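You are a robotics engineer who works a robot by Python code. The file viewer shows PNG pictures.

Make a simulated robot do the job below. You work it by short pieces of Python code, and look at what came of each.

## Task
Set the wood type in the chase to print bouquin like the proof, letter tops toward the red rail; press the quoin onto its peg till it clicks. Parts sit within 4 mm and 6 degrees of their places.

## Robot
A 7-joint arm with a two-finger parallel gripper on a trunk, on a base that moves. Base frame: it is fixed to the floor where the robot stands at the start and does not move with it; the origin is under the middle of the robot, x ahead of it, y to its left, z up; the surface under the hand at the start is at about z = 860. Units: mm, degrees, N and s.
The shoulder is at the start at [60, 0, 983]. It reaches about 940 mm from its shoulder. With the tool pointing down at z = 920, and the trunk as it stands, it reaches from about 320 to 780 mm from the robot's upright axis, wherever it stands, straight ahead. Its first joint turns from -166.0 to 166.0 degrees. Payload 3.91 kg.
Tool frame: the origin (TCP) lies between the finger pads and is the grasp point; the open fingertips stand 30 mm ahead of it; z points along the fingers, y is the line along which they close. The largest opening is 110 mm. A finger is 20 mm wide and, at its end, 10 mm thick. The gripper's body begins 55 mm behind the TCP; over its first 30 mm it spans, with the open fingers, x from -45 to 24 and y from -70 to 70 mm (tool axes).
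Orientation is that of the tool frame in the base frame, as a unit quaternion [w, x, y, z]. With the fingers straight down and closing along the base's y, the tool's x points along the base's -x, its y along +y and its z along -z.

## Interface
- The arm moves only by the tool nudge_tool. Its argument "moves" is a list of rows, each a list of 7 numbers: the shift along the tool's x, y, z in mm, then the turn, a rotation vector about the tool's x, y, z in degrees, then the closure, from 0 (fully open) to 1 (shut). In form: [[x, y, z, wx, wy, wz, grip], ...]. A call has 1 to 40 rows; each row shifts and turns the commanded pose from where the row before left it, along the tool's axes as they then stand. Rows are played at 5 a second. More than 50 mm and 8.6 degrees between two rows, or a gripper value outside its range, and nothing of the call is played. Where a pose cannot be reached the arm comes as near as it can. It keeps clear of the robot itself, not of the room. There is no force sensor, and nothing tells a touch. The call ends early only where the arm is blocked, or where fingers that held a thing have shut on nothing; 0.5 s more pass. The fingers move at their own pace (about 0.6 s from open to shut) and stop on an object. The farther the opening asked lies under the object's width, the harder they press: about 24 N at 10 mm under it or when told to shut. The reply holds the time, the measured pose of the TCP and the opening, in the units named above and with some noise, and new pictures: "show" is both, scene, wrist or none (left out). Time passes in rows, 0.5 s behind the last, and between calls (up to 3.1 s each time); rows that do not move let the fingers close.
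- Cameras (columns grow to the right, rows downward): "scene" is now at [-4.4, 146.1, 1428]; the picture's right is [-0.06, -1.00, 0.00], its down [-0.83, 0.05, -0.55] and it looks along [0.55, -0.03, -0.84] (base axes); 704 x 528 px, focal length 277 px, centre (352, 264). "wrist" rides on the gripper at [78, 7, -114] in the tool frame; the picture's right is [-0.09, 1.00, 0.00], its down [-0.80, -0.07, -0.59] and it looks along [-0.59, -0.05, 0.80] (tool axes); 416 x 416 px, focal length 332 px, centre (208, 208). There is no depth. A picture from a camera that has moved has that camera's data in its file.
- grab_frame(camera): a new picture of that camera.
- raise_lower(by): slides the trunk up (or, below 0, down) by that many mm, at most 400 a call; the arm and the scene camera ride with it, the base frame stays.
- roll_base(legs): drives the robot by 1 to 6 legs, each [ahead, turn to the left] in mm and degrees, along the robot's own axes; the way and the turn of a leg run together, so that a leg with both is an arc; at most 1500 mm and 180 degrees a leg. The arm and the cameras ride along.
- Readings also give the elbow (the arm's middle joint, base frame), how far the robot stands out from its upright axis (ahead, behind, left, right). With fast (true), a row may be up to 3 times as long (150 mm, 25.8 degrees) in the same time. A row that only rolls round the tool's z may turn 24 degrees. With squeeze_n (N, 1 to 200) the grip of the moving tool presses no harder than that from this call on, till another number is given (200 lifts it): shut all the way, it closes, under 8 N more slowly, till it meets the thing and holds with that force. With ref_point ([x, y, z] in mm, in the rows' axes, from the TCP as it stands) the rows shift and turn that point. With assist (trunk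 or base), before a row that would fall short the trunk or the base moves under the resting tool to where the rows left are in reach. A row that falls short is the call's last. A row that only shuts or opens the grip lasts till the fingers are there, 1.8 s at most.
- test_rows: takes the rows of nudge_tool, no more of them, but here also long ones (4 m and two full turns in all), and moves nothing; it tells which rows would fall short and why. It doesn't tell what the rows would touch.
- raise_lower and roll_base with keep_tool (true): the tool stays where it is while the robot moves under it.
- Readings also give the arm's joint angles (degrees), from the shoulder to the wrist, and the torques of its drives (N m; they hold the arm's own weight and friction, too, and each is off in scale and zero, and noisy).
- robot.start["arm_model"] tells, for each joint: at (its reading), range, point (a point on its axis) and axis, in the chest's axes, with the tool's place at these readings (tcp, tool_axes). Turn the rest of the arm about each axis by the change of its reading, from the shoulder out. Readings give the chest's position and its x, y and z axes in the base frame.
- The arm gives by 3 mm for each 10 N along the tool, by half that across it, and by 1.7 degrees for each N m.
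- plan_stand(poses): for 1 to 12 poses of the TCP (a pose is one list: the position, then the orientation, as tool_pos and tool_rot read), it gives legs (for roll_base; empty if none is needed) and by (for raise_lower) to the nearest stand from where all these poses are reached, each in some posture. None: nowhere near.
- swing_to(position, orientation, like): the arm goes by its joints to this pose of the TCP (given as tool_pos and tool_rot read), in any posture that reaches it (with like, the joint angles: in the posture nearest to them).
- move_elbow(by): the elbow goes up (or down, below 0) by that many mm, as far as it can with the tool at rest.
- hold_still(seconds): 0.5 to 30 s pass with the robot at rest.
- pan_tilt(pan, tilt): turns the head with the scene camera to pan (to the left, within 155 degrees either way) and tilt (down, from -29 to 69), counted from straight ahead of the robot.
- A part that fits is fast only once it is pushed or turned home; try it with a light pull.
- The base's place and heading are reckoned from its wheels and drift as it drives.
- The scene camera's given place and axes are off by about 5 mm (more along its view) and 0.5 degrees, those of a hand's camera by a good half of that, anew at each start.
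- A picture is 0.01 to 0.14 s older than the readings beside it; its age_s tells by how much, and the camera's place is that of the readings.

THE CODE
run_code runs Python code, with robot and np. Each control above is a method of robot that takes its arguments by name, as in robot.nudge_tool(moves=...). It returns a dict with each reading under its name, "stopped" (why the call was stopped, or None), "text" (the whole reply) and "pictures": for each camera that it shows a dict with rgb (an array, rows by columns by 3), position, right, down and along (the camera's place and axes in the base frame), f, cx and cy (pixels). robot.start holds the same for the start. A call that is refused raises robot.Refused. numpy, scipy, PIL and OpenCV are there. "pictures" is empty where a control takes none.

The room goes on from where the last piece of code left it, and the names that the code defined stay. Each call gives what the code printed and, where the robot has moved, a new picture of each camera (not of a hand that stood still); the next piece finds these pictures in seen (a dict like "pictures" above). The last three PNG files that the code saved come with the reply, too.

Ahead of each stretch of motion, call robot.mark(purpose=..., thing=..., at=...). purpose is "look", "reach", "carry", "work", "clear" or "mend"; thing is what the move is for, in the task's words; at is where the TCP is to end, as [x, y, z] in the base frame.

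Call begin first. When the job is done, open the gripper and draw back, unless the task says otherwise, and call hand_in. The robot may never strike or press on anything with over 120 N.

Request:
begin()

```text
The code runs in /workdir/runs/start0.
time: 0.0
tool_pos: [417.9, 111.4, 1106.7]
tool_rot: [0.0, 0.0, 1.0, 0.0]
width: 110.2
joint angles: [-16.5, -1.7, 0.8, 106.4, 0.0, 75.4, 17.3]
joint torques: [-0.69, -6.37, -0.43, -5.85, 0.07, 0.12, -0.1]
elbow: [86.7, 5.1, 1365.1]
trunk travel left (down, up): [-428.0, 182.0]
robot x, y, heading: [-1.8, -2.7, 0.1]
stands out: [466.0, 250.0, 258.0, 258.0]
chest position: [0.3, -0.1, 982.2]
chest axes: [[1.0, 0.0, 0.0], [0.0, 1.0, -0.0001], [0.0, 0.0001, 1.0]]
head pan, tilt: [-3.2, 56.7]
at 0 s; pictures: scene, wrist
```

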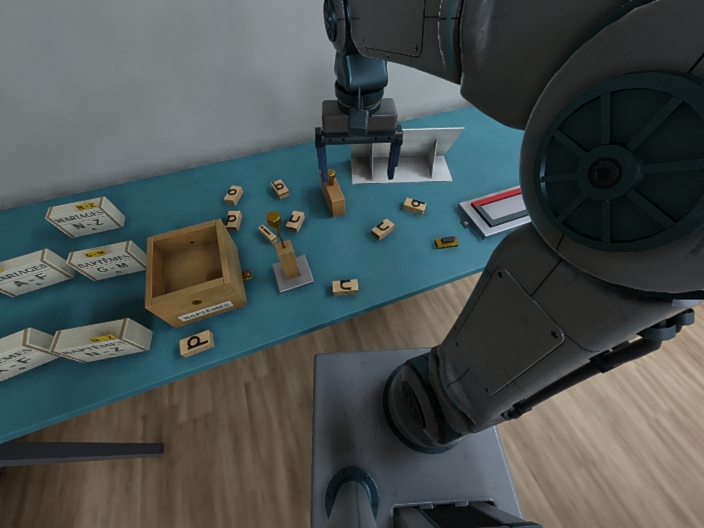

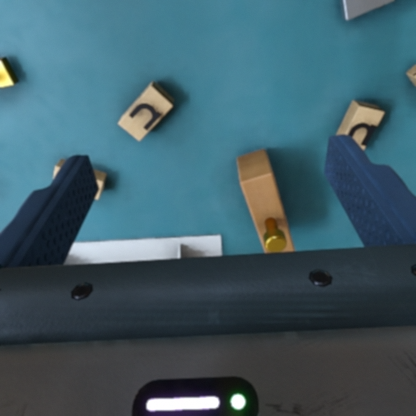

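```python
import numpy as np, cv2
from PIL import Image
s=robot.start
print({k:v for k,v in s.items() if k not in ('pictures',)})
for k,p in s['pictures'].items():
    print(k,{a:b for a,b in p.items() if a!='rgb'})
im=Image.fromarray(s['pictures']['scene']['rgb'])
im.crop((160,130,560,380)).resize((1600,1000),Image.LANCZOS).save('a.png')
```

```text
{'stopped': None, 'text': 'time: 0.0\ntool_pos: [417.9, 111.4, 1106.7]\ntool_rot: [0.0, 0.0, 1.0, 0.0]\nwidth: 110.2\njoint angles: [-16.5, -1.7, 0.8, 106.4, 0.0, 75.4, 17.3]\njoint torques: [-0.69, -6.37, -0.43, -5.85, 0.07, 0.12, -0.1]\nelbow: [86.7, 5.1, 1365.1]\ntrunk travel left (down, up): [-428.0, 182.0]\nrobot x, y, heading: [-1.8, -2.7, 0.1]\nstands out: [466.0, 250.0, 258.0, 258.0]\nchest position: [0.3, -0.1, 982.2]\nchest axes: [[1.0, 0.0, 0.0], [0.0, 1.0, -0.0001], [0.0, 0.0001, 1.0]]\nhead pan, tilt: [-3.2, 56.7]', 'time': 0.0, 'tool_pos': [417.9, 111.4, 1106.7], 'tool_rot': [0.0, 0.0, 1.0, 0.0], 'width': 110.2, 'joint angles': [-16.5, -1.7, 0.8, 106.4, 0.0, 75.4, 17.3], 'joint torques': [-0.69, -6.37, -0.43, -5.85, 0.07, 0.12, -0.1], 'elbow': [86.7, 5.1, 1365.1], 'trunk travel left (down, up)': [-428.0, 182.0], 'robot x, y, heading': [-1.8, -2.7, 0.1], 'stands out': [466.0, 250.0, 258.0, 258.0], 'chest position': [0.3, -0.1, 982.2], 'chest axes': [[1.0, 0.0, 0.0], [0.0, 1.0, -0.0001], [0.0, 0.0001, 1.0]], 'head pan, tilt': [-3.2, 56.7], 'arm_model': {'at': [-16.49, -1.73, 0.83, 106.37, 0.02, 75.36, 17.31], 'range': [[-164.0, 164.0], [-84.0, 118.0], [-147.0, 147.0], [2.0, 147.0], [-164.0, 164.0], [-115.0, 115.0], [-172.0, 172.0]], 'point': [[60.0, -0.1, -159.9], [60.0, -0.1, 0.1], [56.7, -1.1, 114.0], [85.0, 7.9, 381.0], [197.6, 43.0, 389.3], [417.4, 111.5, 329.2], [417.4, 111.5, 259.2]], 'axis': [[0.0, 0.0001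, -1.0], [-0.2838, 0.9589, 0.0001], [-0.029, -0.0087, 0.9995], [-0.2978, 0.9546, -0.0003], [0.9237, 0.288, -0.2527], [-0.2977, 0.9547, 0.0], [0.0001, 0.0001, -1.0]], 'slides': [False, False, False, False, False, False, False], 'tcp': [417.5, 111.5, 124.2], 'tool_axes': [[-1.0, 0.0, -0.0001], [0.0, 1.0, 0.0001], [0.0001, 0.0001, -1.0]]}}
scene {'position': array([  -4.4,  146.1, 1428. ]), 'right': array([-5.600e-02, -9.984e-01,  1.000e-04]), 'down': array([-0.8346,  0.0468, -0.5488]), 'along': array([ 0.548 , -0.0308, -0.8359]), 'f': 277.3, 'cx': 352.0, 'cy': 264.0, 'age_s': 0.117}
wrist {'position': array([ 338.4,  119.4, 1220.3]), 'right': array([8.680e-02, 9.962e-01, 8.000e-04]), 'down': array([ 0.8008, -0.0702,  0.5948]), 'along': array([ 0.5926, -0.0511, -0.8039]), 'f': 332.4, 'cx': 208.0, 'cy': 208.0, 'age_s': 0.141}
at 0 s; pictures: a.png
```

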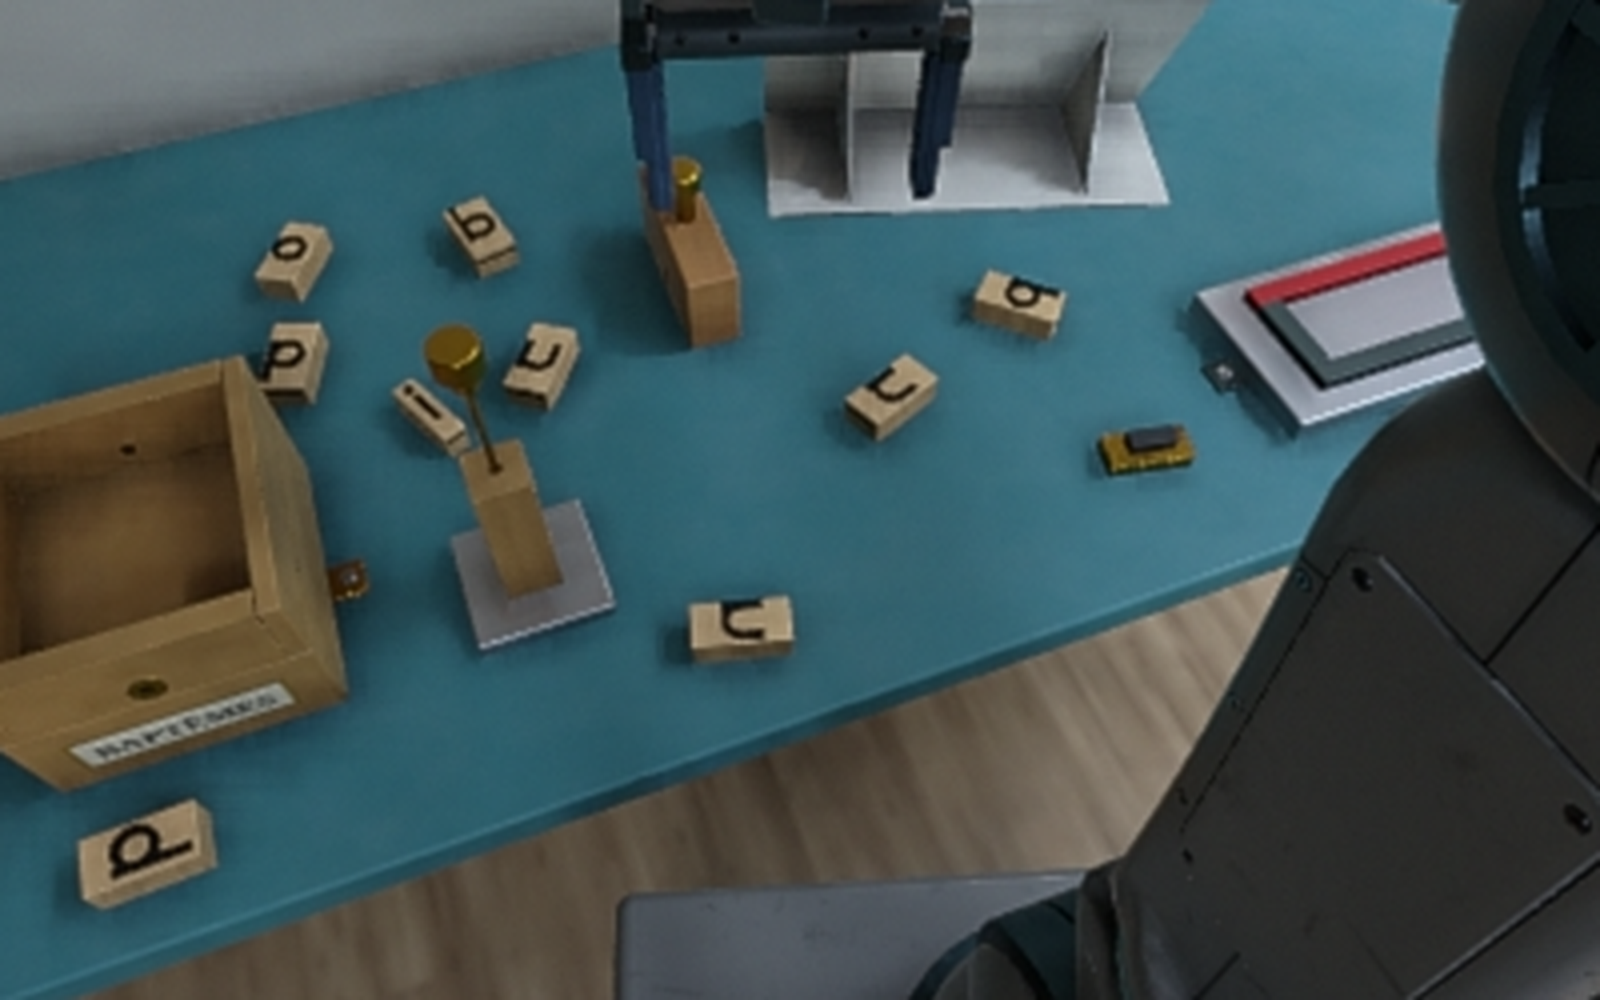

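```python
def ray(p,u,v):
    d=p['along']+p['right']*(u-p['cx'])/p['f']+p['down']*(v-p['cy'])/p['f']
    return d/np.linalg.norm(d)
def bp(p,u,v,z):
    d=ray(p,u,v); t=(z-p['position'][2])/d[2]
    return p['position']+t*d
def proj(p,X):
    X=np.asarray(X,float)-p['position']
    a=X@p['along']
    return np.stack([p['cx']+p['f']*(X@p['right'])/a,p['cy']+p['f']*(X@p['down'])/a],-1)
def ortho(p,x0,x1,y0,y1,z,res=1.0,rgb=None):
    # image: up = +x, left = +y
    xs=np.arange(x1,x0,-res); ys=np.arange(y1,y0,-res)
    X,Y=np.meshgrid(xs,ys,indexing='ij')
    uv=proj(p,np.stack([X,Y,np.full_like(X,z)],-1)).astype(np.float32)
    return cv2.remap(p['rgb'] if rgb is None else rgb,uv[...,0]-0.5,uv[...,1]-0.5,cv2.INTER_CUBIC)
def grid(img,x0,x1,y0,y1,res,step=50):
    img=img.copy()
    for x in np.arange(np.ceil(x0/step)*step,x1,step):
        r=int(round((x1-x)/res)); cv2.line(img,(0,r),(12,r),(255,255,0),1); cv2.putText(img,str(int(x)),(14,r+4),0,0.4,(255,255,0),1)
        for y in np.arange(np.ceil(y0/step)*step,y1,step):
            c=int(round((y1-y)/res)); cv2.circle(img,(c,r),1,(255,0,255),-1)
    for y in np.arange(np.ceil(y0/step)*step,y1,step):
        c=int(round((y1-y)/res)); cv2.line(img,(c,0),(c,12),(255,255,0),1); cv2.putText(img,str(int(y)),(c-12,24),0,0.4,(255,255,0),1)
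    return img
S0=s['pictures']['scene']
fr=[robot.grab_frame(camera='scene') for i in range(6)]
print(fr[0].keys(), fr[-1]['text'])
avg=np.mean([f['pictures']['scene']['rgb'] for f in fr],0).astype(np.uint8)
S0=dict(S0); S0['rgb']=avg
o=ortho(S0,100,800,-450,950,860,1.0)
Image.fromarray(grid(o,100,800,-450,950,1.0)).save('a.png')
Image.fromarray(avg).resize((1408,1056),Image.LANCZOS).save('b.png')
```

```text
dict_keys(['stopped', 'text', 'taken', 'pictures']) taken
at 0 s; pictures: a.png, b.png
```

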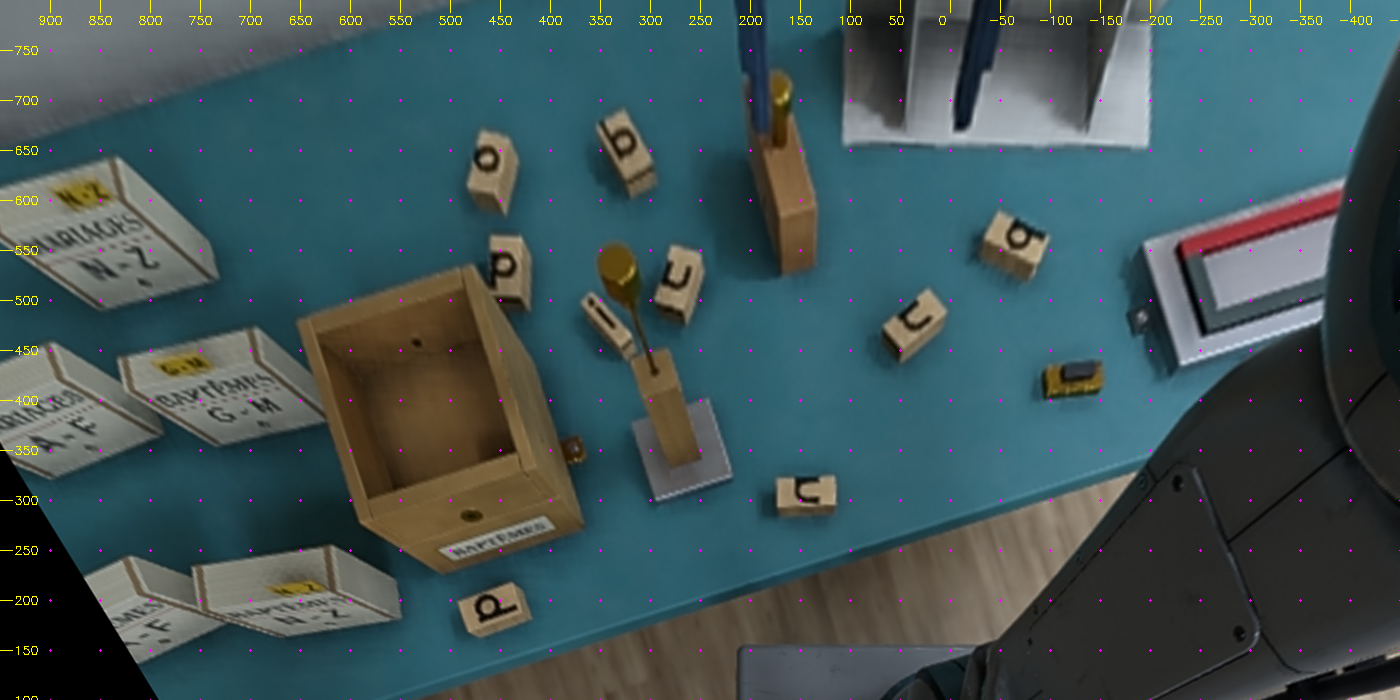

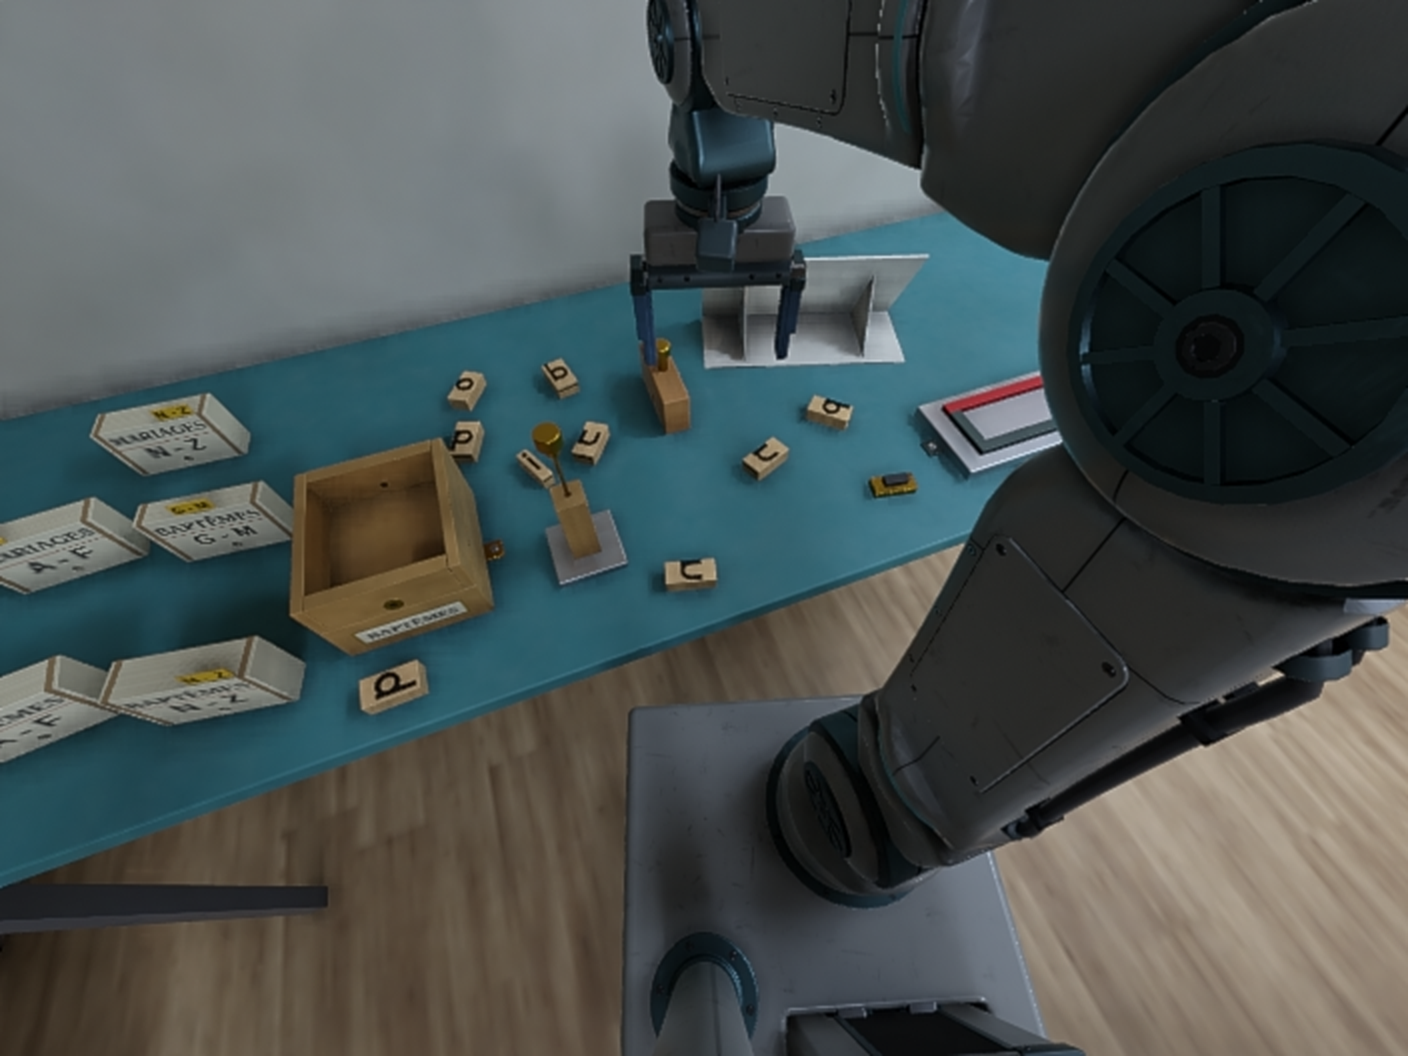

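```python
robot.mark(purpose='look',thing='chase and proof',at=[417.9,111.4,1106.7])
r=robot.pan_tilt(pan=-50,tilt=42)
print(r['text'])
def snap(cam,n=6):
    fr=[robot.grab_frame(camera=cam)['pictures'][cam] for i in range(n)]
    p=dict(fr[-1]); p['rgb']=np.mean([f['rgb'] for f in fr],0).round().astype(np.uint8)
    for k in ('position','right','down','along'):
        p[k]=np.mean([f[k] for f in fr],0)
    return p
S1=snap('scene')
print({a:b for a,b in S1.items() if a!='rgb'})
Image.fromarray(S1['rgb']).resize((1408,1056),Image.LANCZOS).save('b.png')
```

```text
time: 1.5
tool_pos: [417.9, 111.4, 1106.7]
tool_rot: [0.0, 0.0, 1.0, 0.0]
width: 110.2
joint angles: [-16.5, -1.7, 0.8, 106.4, 0.0, 75.4, 17.3]
joint torques: [-0.49, -6.24, -0.26, -6.2, 0.04, 0.09, -0.05]
elbow: [86.7, 5.1, 1365.1]
trunk travel left (down, up): [-428.0, 182.0]
robot x, y, heading: [-1.8, -2.7, 0.1]
stands out: [466.0, 250.0, 258.0, 258.0]
chest position: [0.3, -0.1, 982.2]
chest axes: [[1.0, 0.0, 0.0], [0.0, 1.0, -0.0001], [0.0, 0.0001, 1.0]]
head pan, tilt: [-49.9, 42.0]
{'position': array([ -20.9,   84.1, 1448.5]), 'right': array([-7.646e-01, -6.445e-01,  1.000e-04]), 'down': array([-0.4309,  0.5111, -0.7437]), 'along': array([ 0.4793, -0.5687, -0.6685]), 'f': 277.3, 'cx': 352.0, 'cy': 264.0, 'age_s': 0.13}
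at 2 s; pictures: scene, wrist, b.png
```

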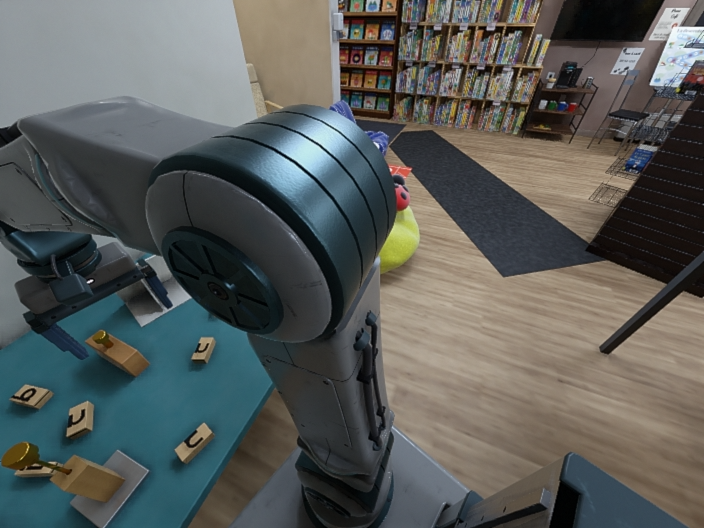

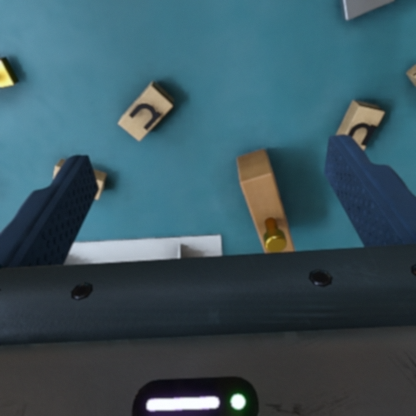

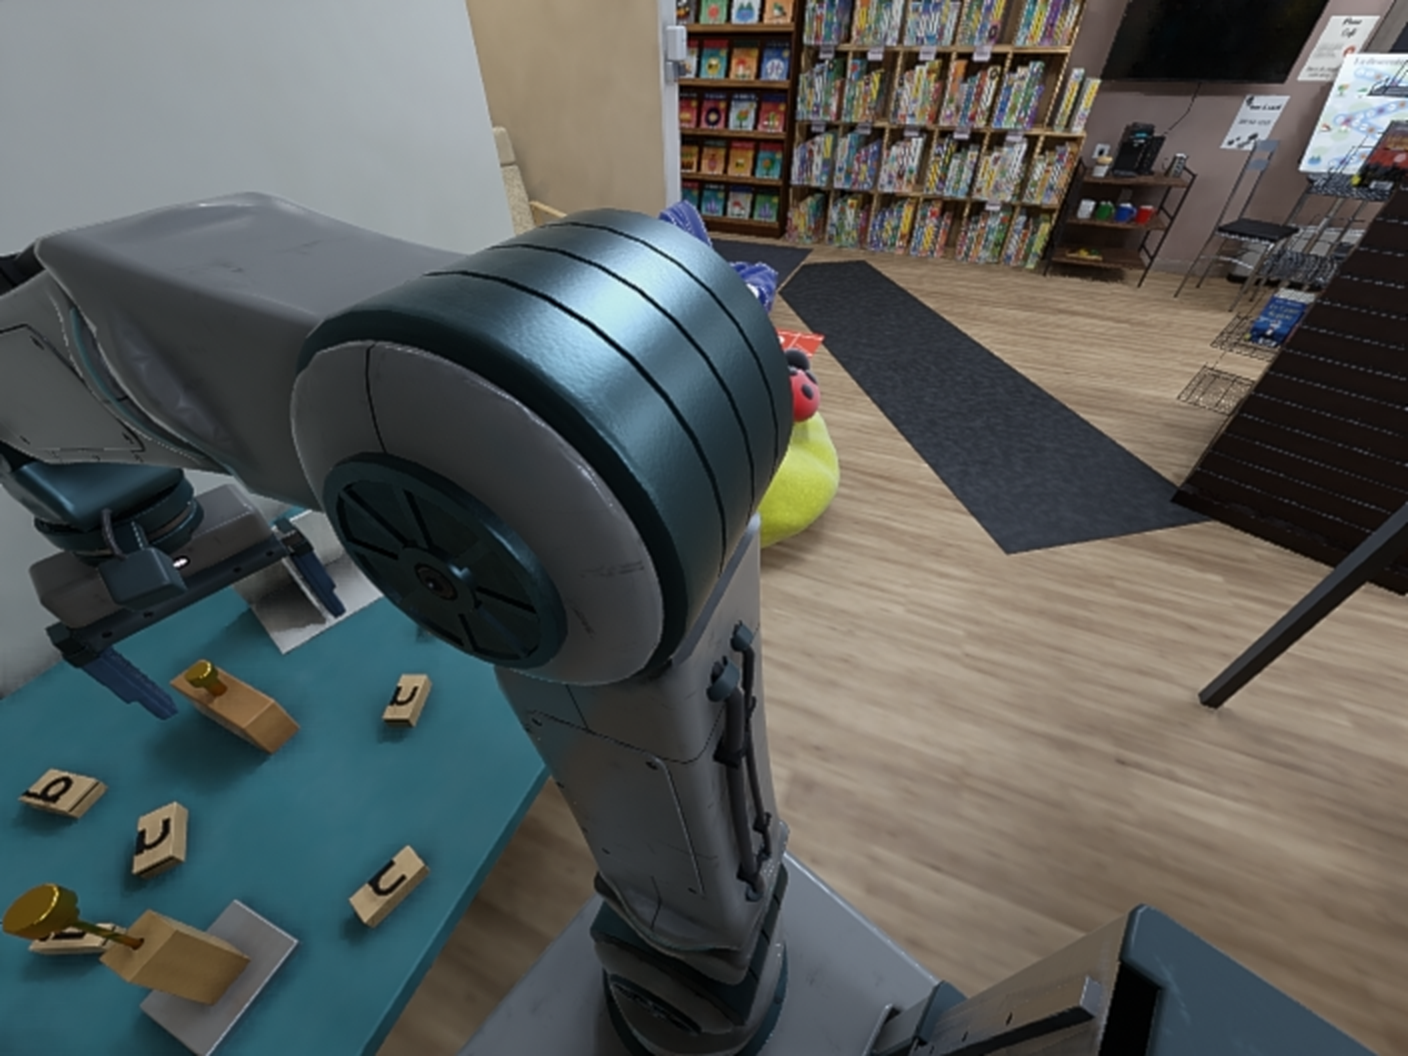

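```python
robot.mark(purpose='look',thing='wood type',at=[417.9,111.4,1106.7])
r=robot.pan_tilt(pan=8,tilt=68)
S2=snap('scene',10)
print({a:b for a,b in S2.items() if a!='rgb'})
Image.fromarray(S2['rgb']).resize((1408,1056),Image.LANCZOS).save('b.png')
P0={'o':(612,448),'d1':(635,322),'p1':(515,432),'i':(462,340),'u1':(503,270),'u2':(463,41),'b2':(542,-57),'u3':(297,143),'p2':(187,445),'quoin':(415,-118)}
def crop(p,X,half=22,sc=8):
    u,v=proj(p,X)
    M=np.array([[1/sc,0,u-half-0.5+0.5/sc],[0,1/sc,v-half-0.5+0.5/sc]])
    return cv2.warpAffine(p['rgb'],M,(2*half*sc,2*half*sc),flags=cv2.INTER_LANCZOS4|cv2.WARP_INVERSE_MAP)
def sheet(ims,nc):
    while len(ims)%nc: ims.append(np.zeros_like(ims[0]))
    return np.vstack([np.hstack(ims[i:i+nc]) for i in range(0,len(ims),nc)])
def lab(im,t):
    im=im.copy(); cv2.putText(im,t,(5,20),0,0.7,(255,255,0),2); return im
Image.fromarray(sheet([lab(crop(S2,[*v,878]),k) for k,v in P0.items()],5)).save('a.png')
Image.fromarray(sheet([lab(crop(S0,[*v,878]),k) for k,v in P0.items()],5)).save('c.png')
```

```text
{'position': array([ -18.9,  158.2, 1415.1]), 'right': array([ 1.395e-01, -9.902e-01,  1.000e-04]), 'down': array([-0.9182, -0.1294, -0.3744]), 'along': array([ 0.3708,  0.0522, -0.9273]), 'f': 277.3, 'cx': 352.0, 'cy': 264.0, 'age_s': 0.139}
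at 3 s; pictures: scene, wrist, b.png, a.png, c.png
```

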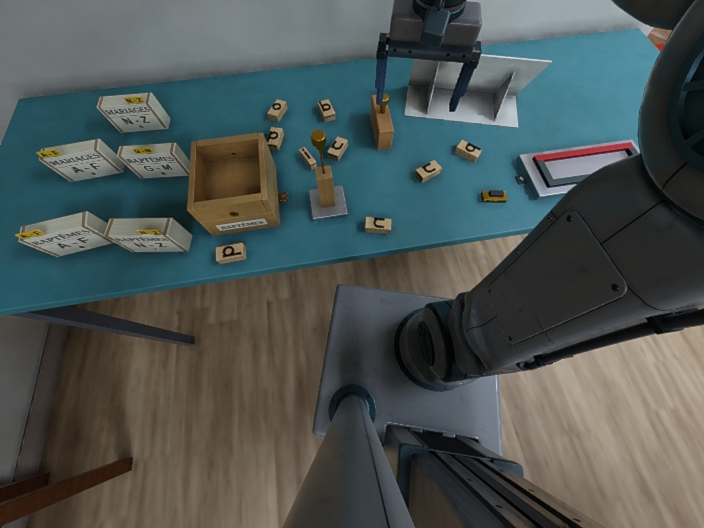

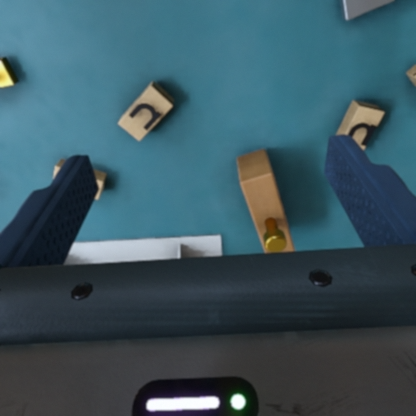

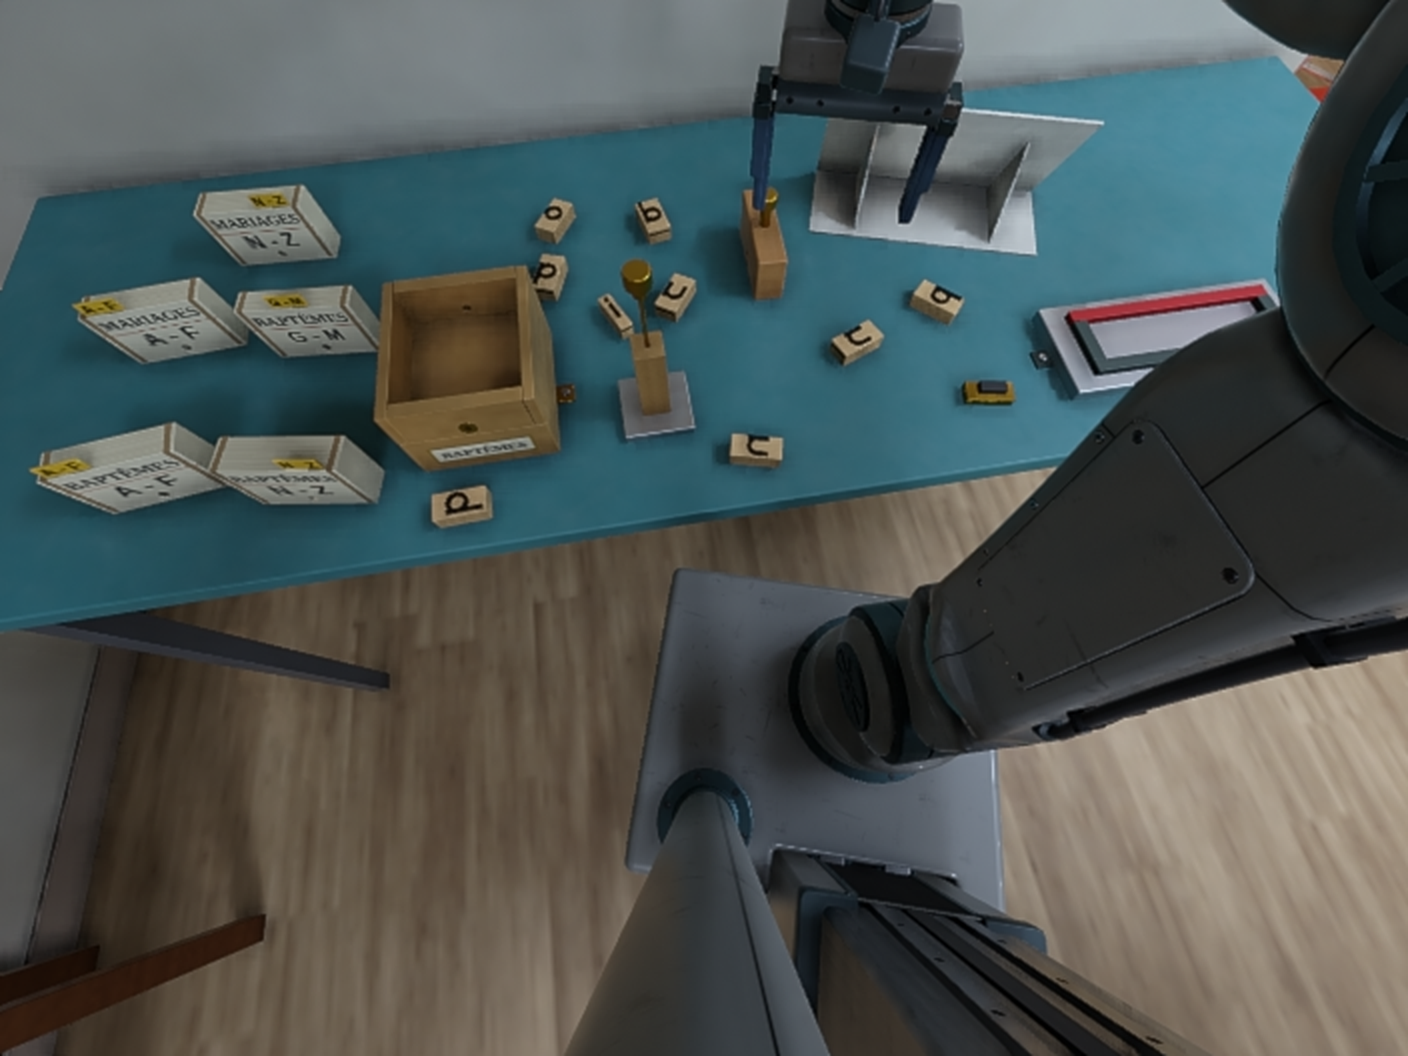

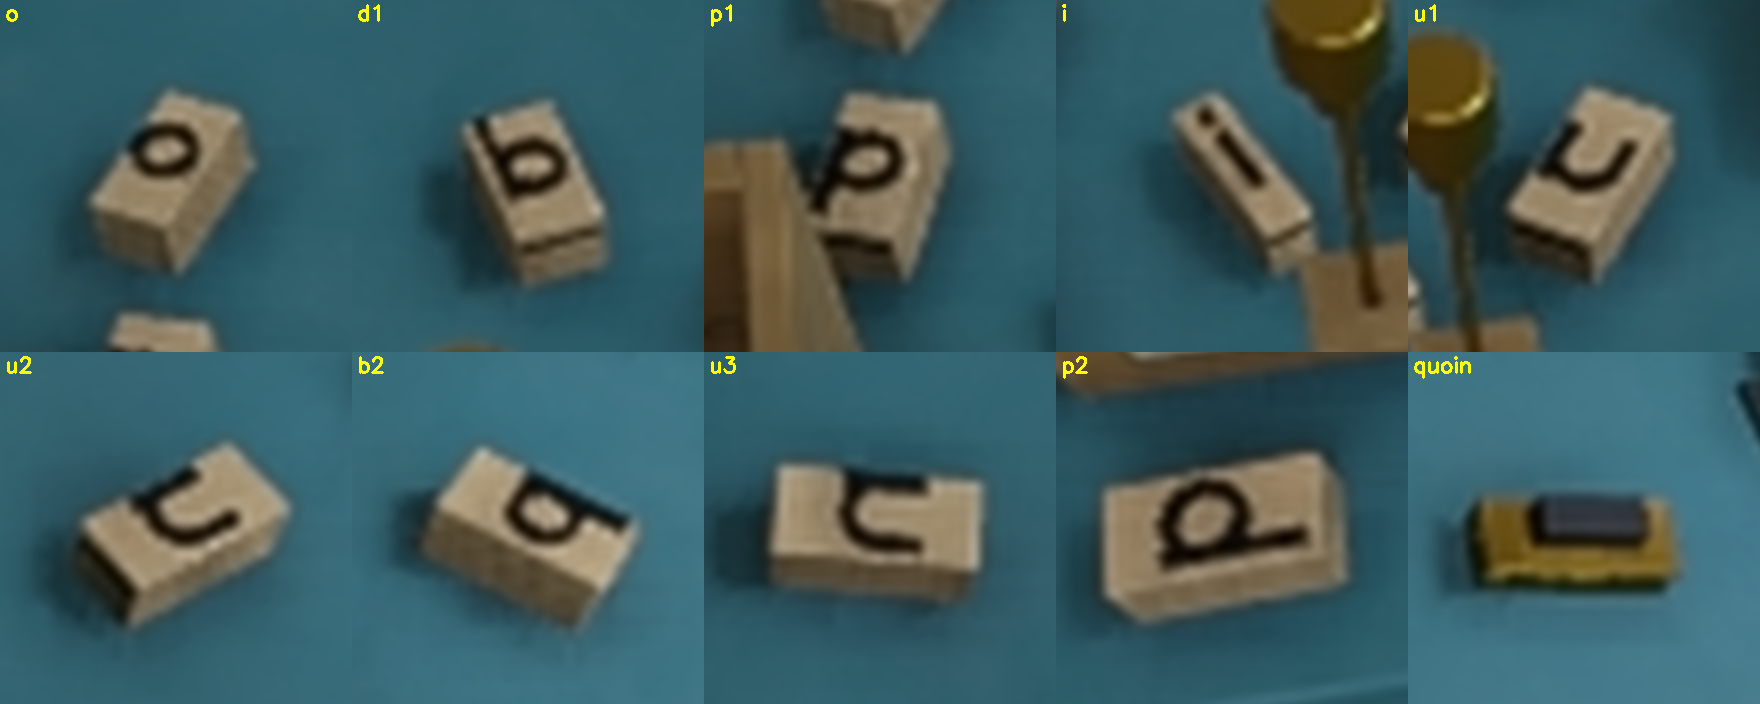

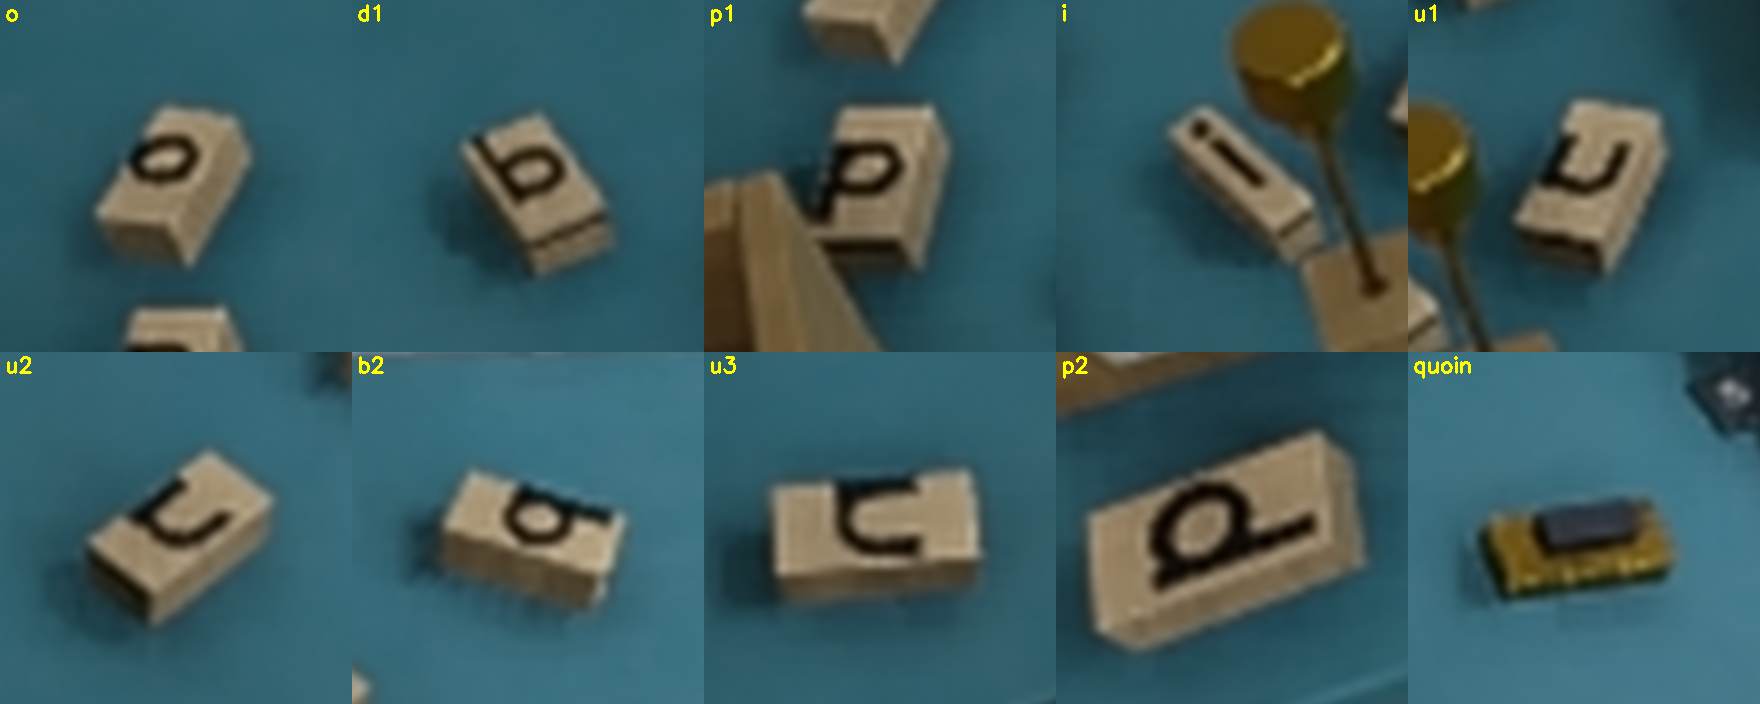

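```python
W0=snap('wrist',10)
Image.fromarray(W0['rgb'][:280]).resize((416*4,280*4),Image.LANCZOS).save('a.png')
Image.fromarray(S2['rgb']).crop((470,120,660,220)).resize((190*8,800),Image.LANCZOS).save('b.png')
o=ortho(S2,100,800,-600,600,860,0.8)
Image.fromarray(grid(o,100,800,-600,600,0.8)).save('c.png')
```

```text
at 3 s; pictures: a.png, b.png, c.png
```

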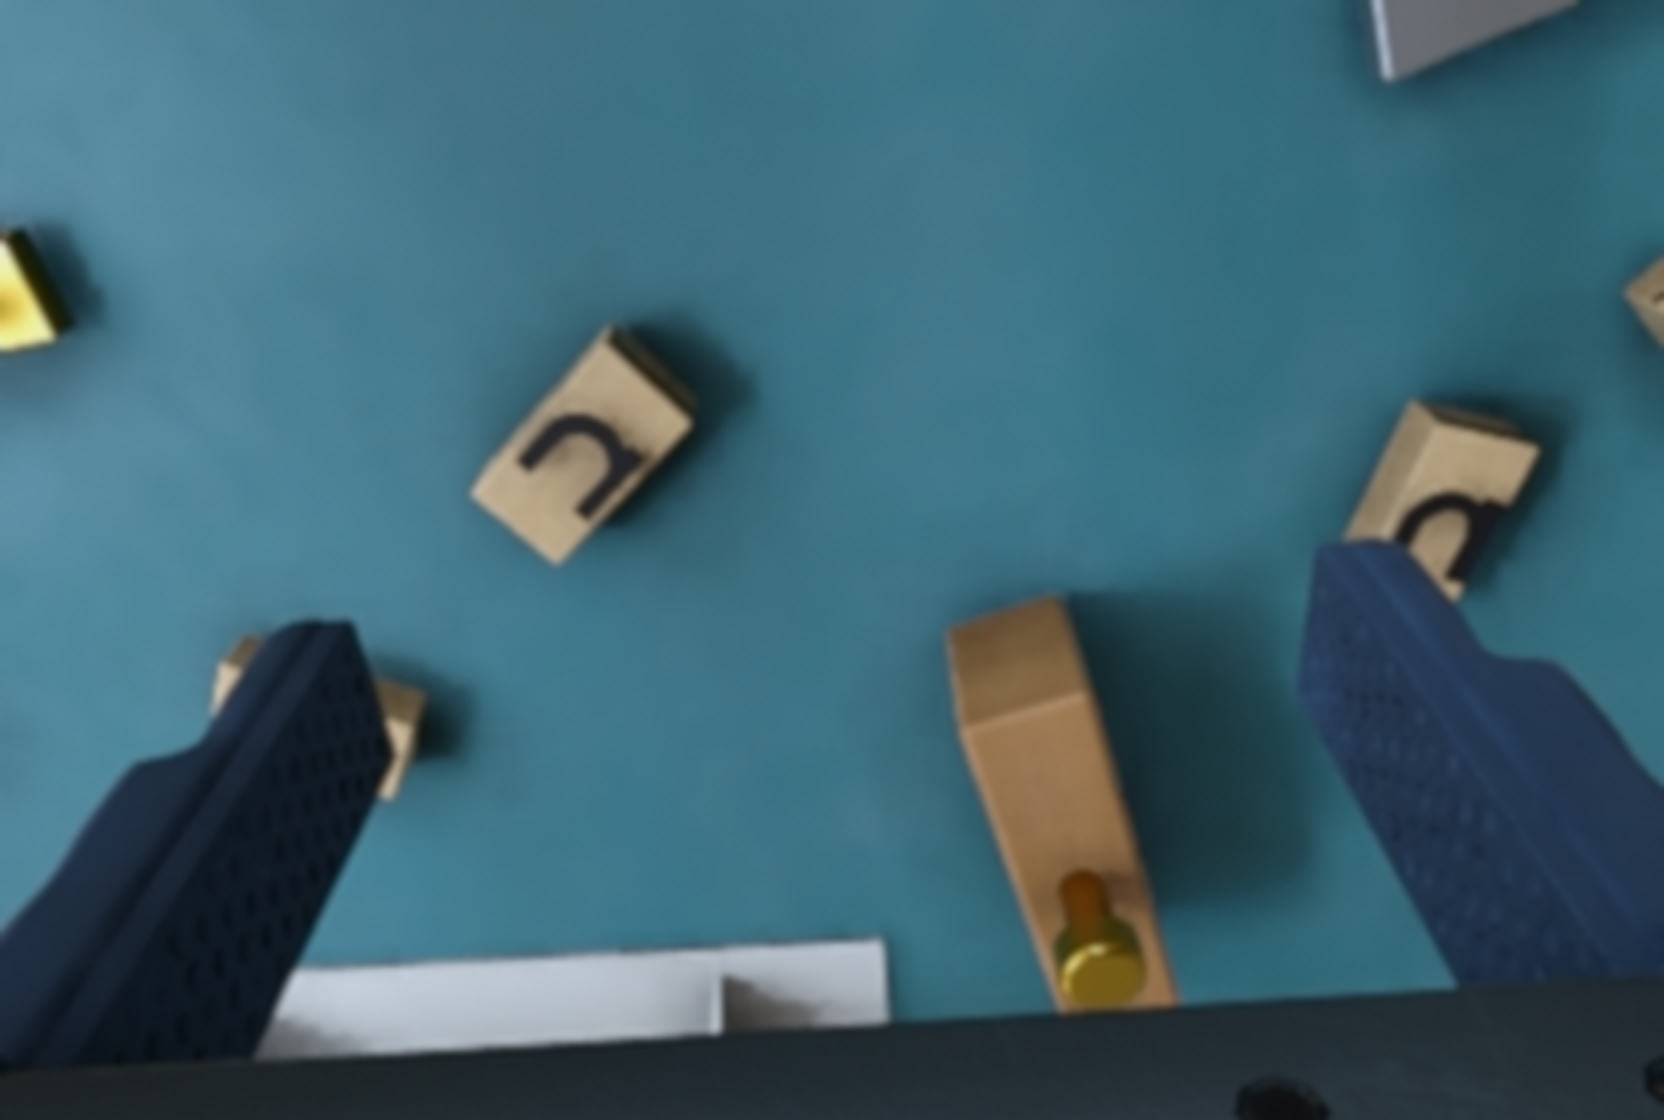

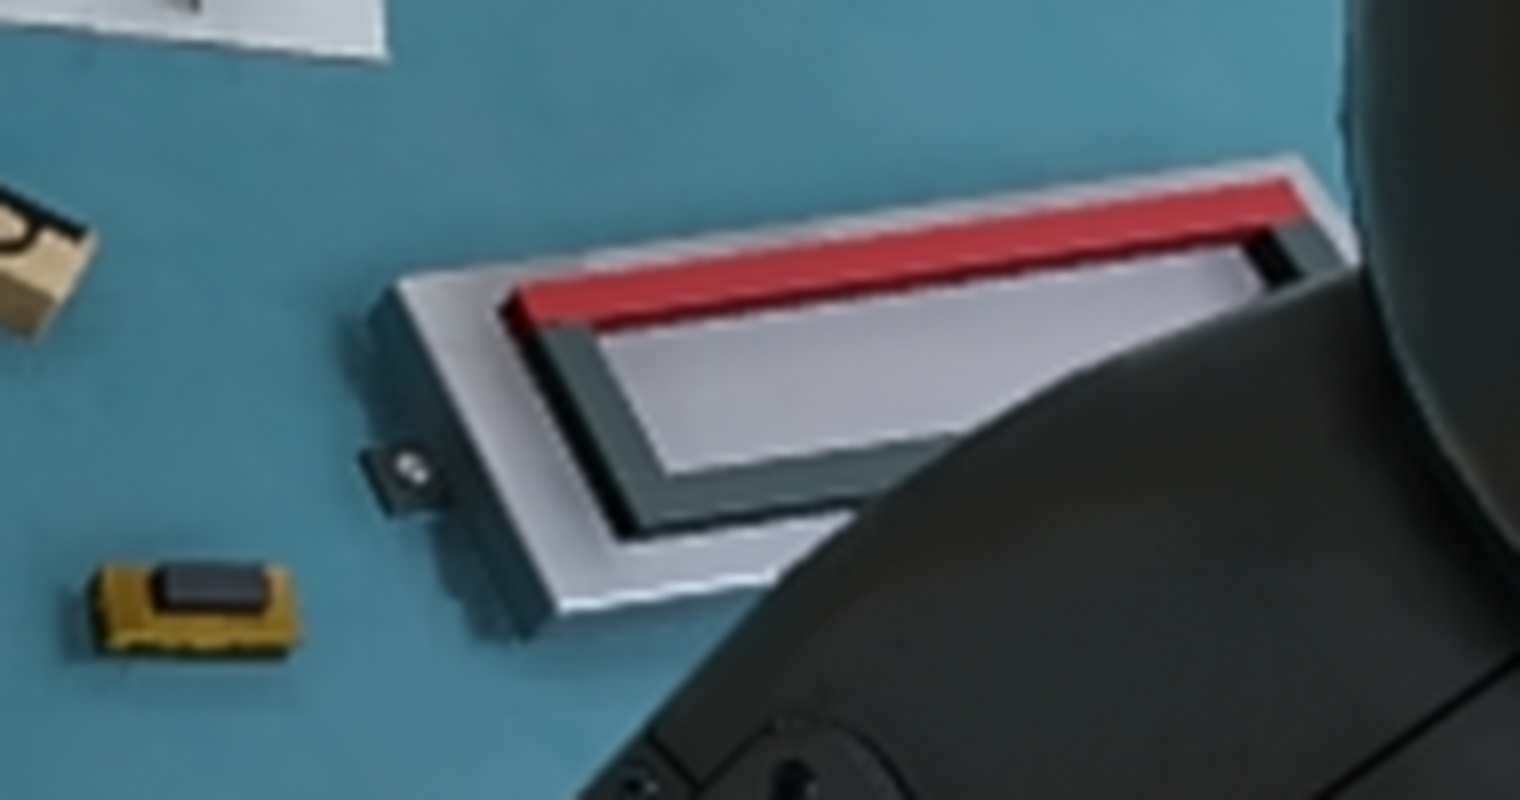

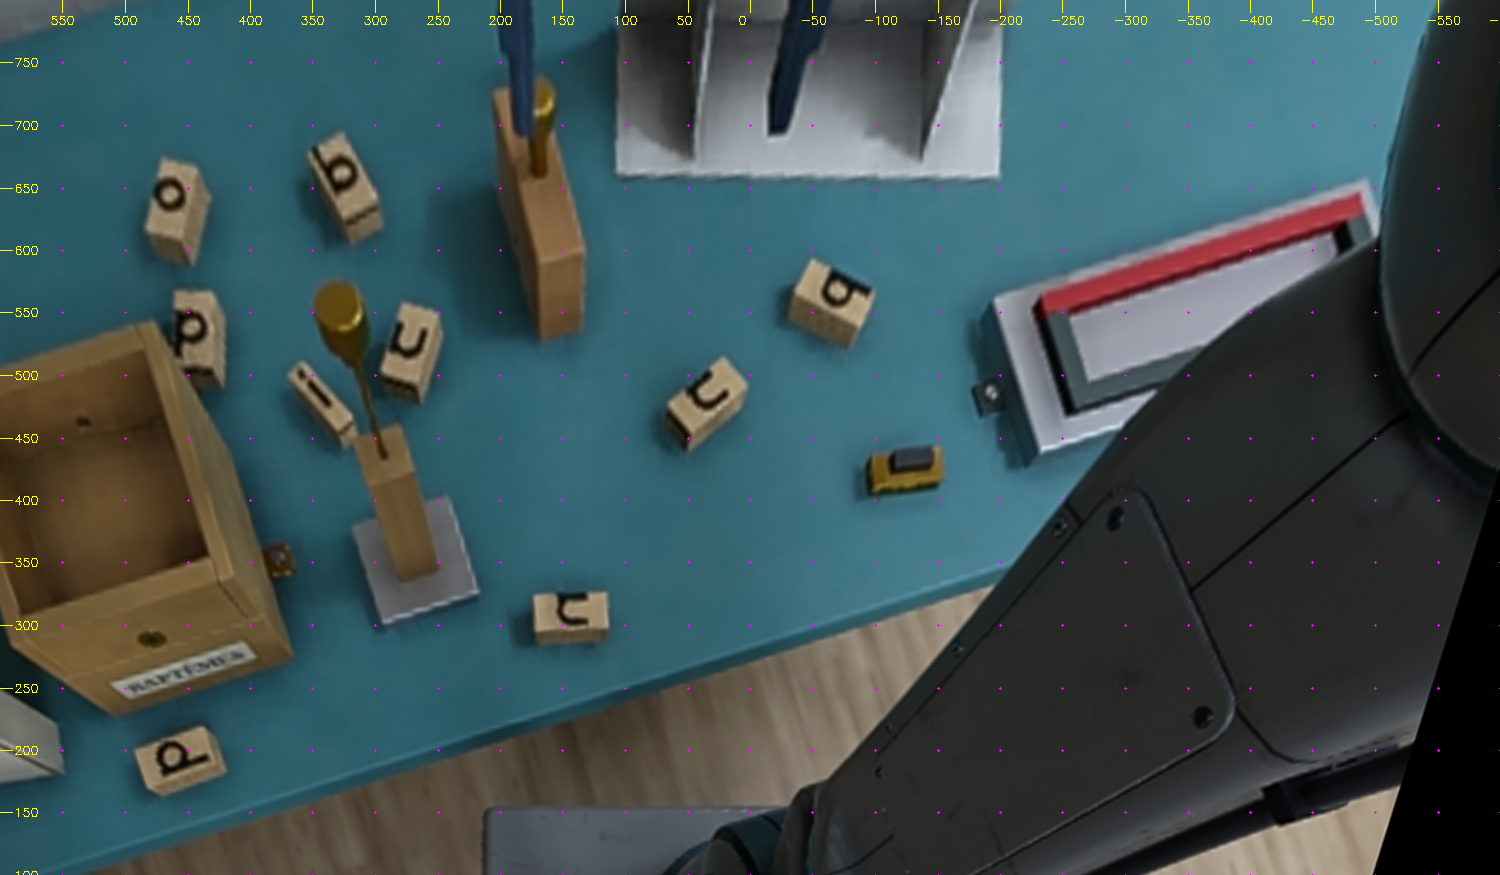

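```python
from scipy.spatial.transform import Rotation as Rot
from scipy.optimize import least_squares
R0=np.diag([-1.,1,-1])
def Rz(a): return Rot.from_euler('z',a,degrees=True).as_matrix()
def Rpsi(psi): return Rz(psi)@R0
def quat(R):
    q=Rot.from_matrix(R).as_quat(); return [float(q[3]),float(q[0]),float(q[1]),float(q[2])]
def Rq(q): return Rot.from_quat([q[1],q[2],q[3],q[0]]).as_matrix()
def tri(obs):
    A=np.zeros((3,3));b=np.zeros(3)
    for p,u,v in obs:
        d=ray(p,u,v);M=np.eye(3)-np.outer(d,d);A+=M;b+=M@p['position']
    return np.linalg.solve(A,b)
c=np.array([bp(W0,u/4,v/4,882) for u,v in [(610,333),(693,423),(557,565),(472,494)]])
print(c.round(1),[np.linalg.norm(c[i]-c[(i+1)%4]).round(1) for i in range(4)],c.mean(0))
print('platform corner',tri([(S0,315,355),(S2,338,285)]), tri([(S0,352,492),(S2,352,403)]))
poses=[[297,143,900]+quat(Rpsi(2)),[462,340,900]+quat(Rpsi(-55)),[612,448,900]+quat(Rpsi(75)),[612,448,1000]+quat(Rpsi(75)),[187,445,900]+quat(Rpsi(20)),[570,-440,915]+quat(Rpsi(-72)),[570,-440,1000]+quat(Rpsi(-72))]
print(robot.plan_stand(poses=poses)['text'])
t=robot.test_rows(moves=[[121,32,110,0,0,0,0.3],[0,0,97,0,0,0,0.3]])
print(t)
Image.fromarray(S2['rgb']).crop((170,70,420,290)).resize((250*6,220*6),Image.LANCZOS).save('a.png')
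Image.fromarray(S1['rgb']).crop((0,200,260,528)).resize((260*4,328*4),Image.LANCZOS).save('b.png')
```

```text
[[429.9  56.5 882. ]
 [454.   73.6 882. ]
 [490.   30.4 882. ]
 [467.9  12.1 882. ]] [np.float64(29.6), np.float64(56.3), np.float64(28.7), np.float64(58.4)] [460.45615588  43.12587263 882.        ]
platform corner [158.95196237 214.2439622  837.98228714] [-63.41634195 150.72020566 870.65138132]
legs: [[0.0, -14.0], [309.2, 0.0], [0.0, 29.0]]
by: -100.0
{'stopped': None, 'text': 'every row is in reach', 'every row is in reach': '', 'pictures': {}}
at 3 s; pictures: scene, wrist, a.png, b.png
```

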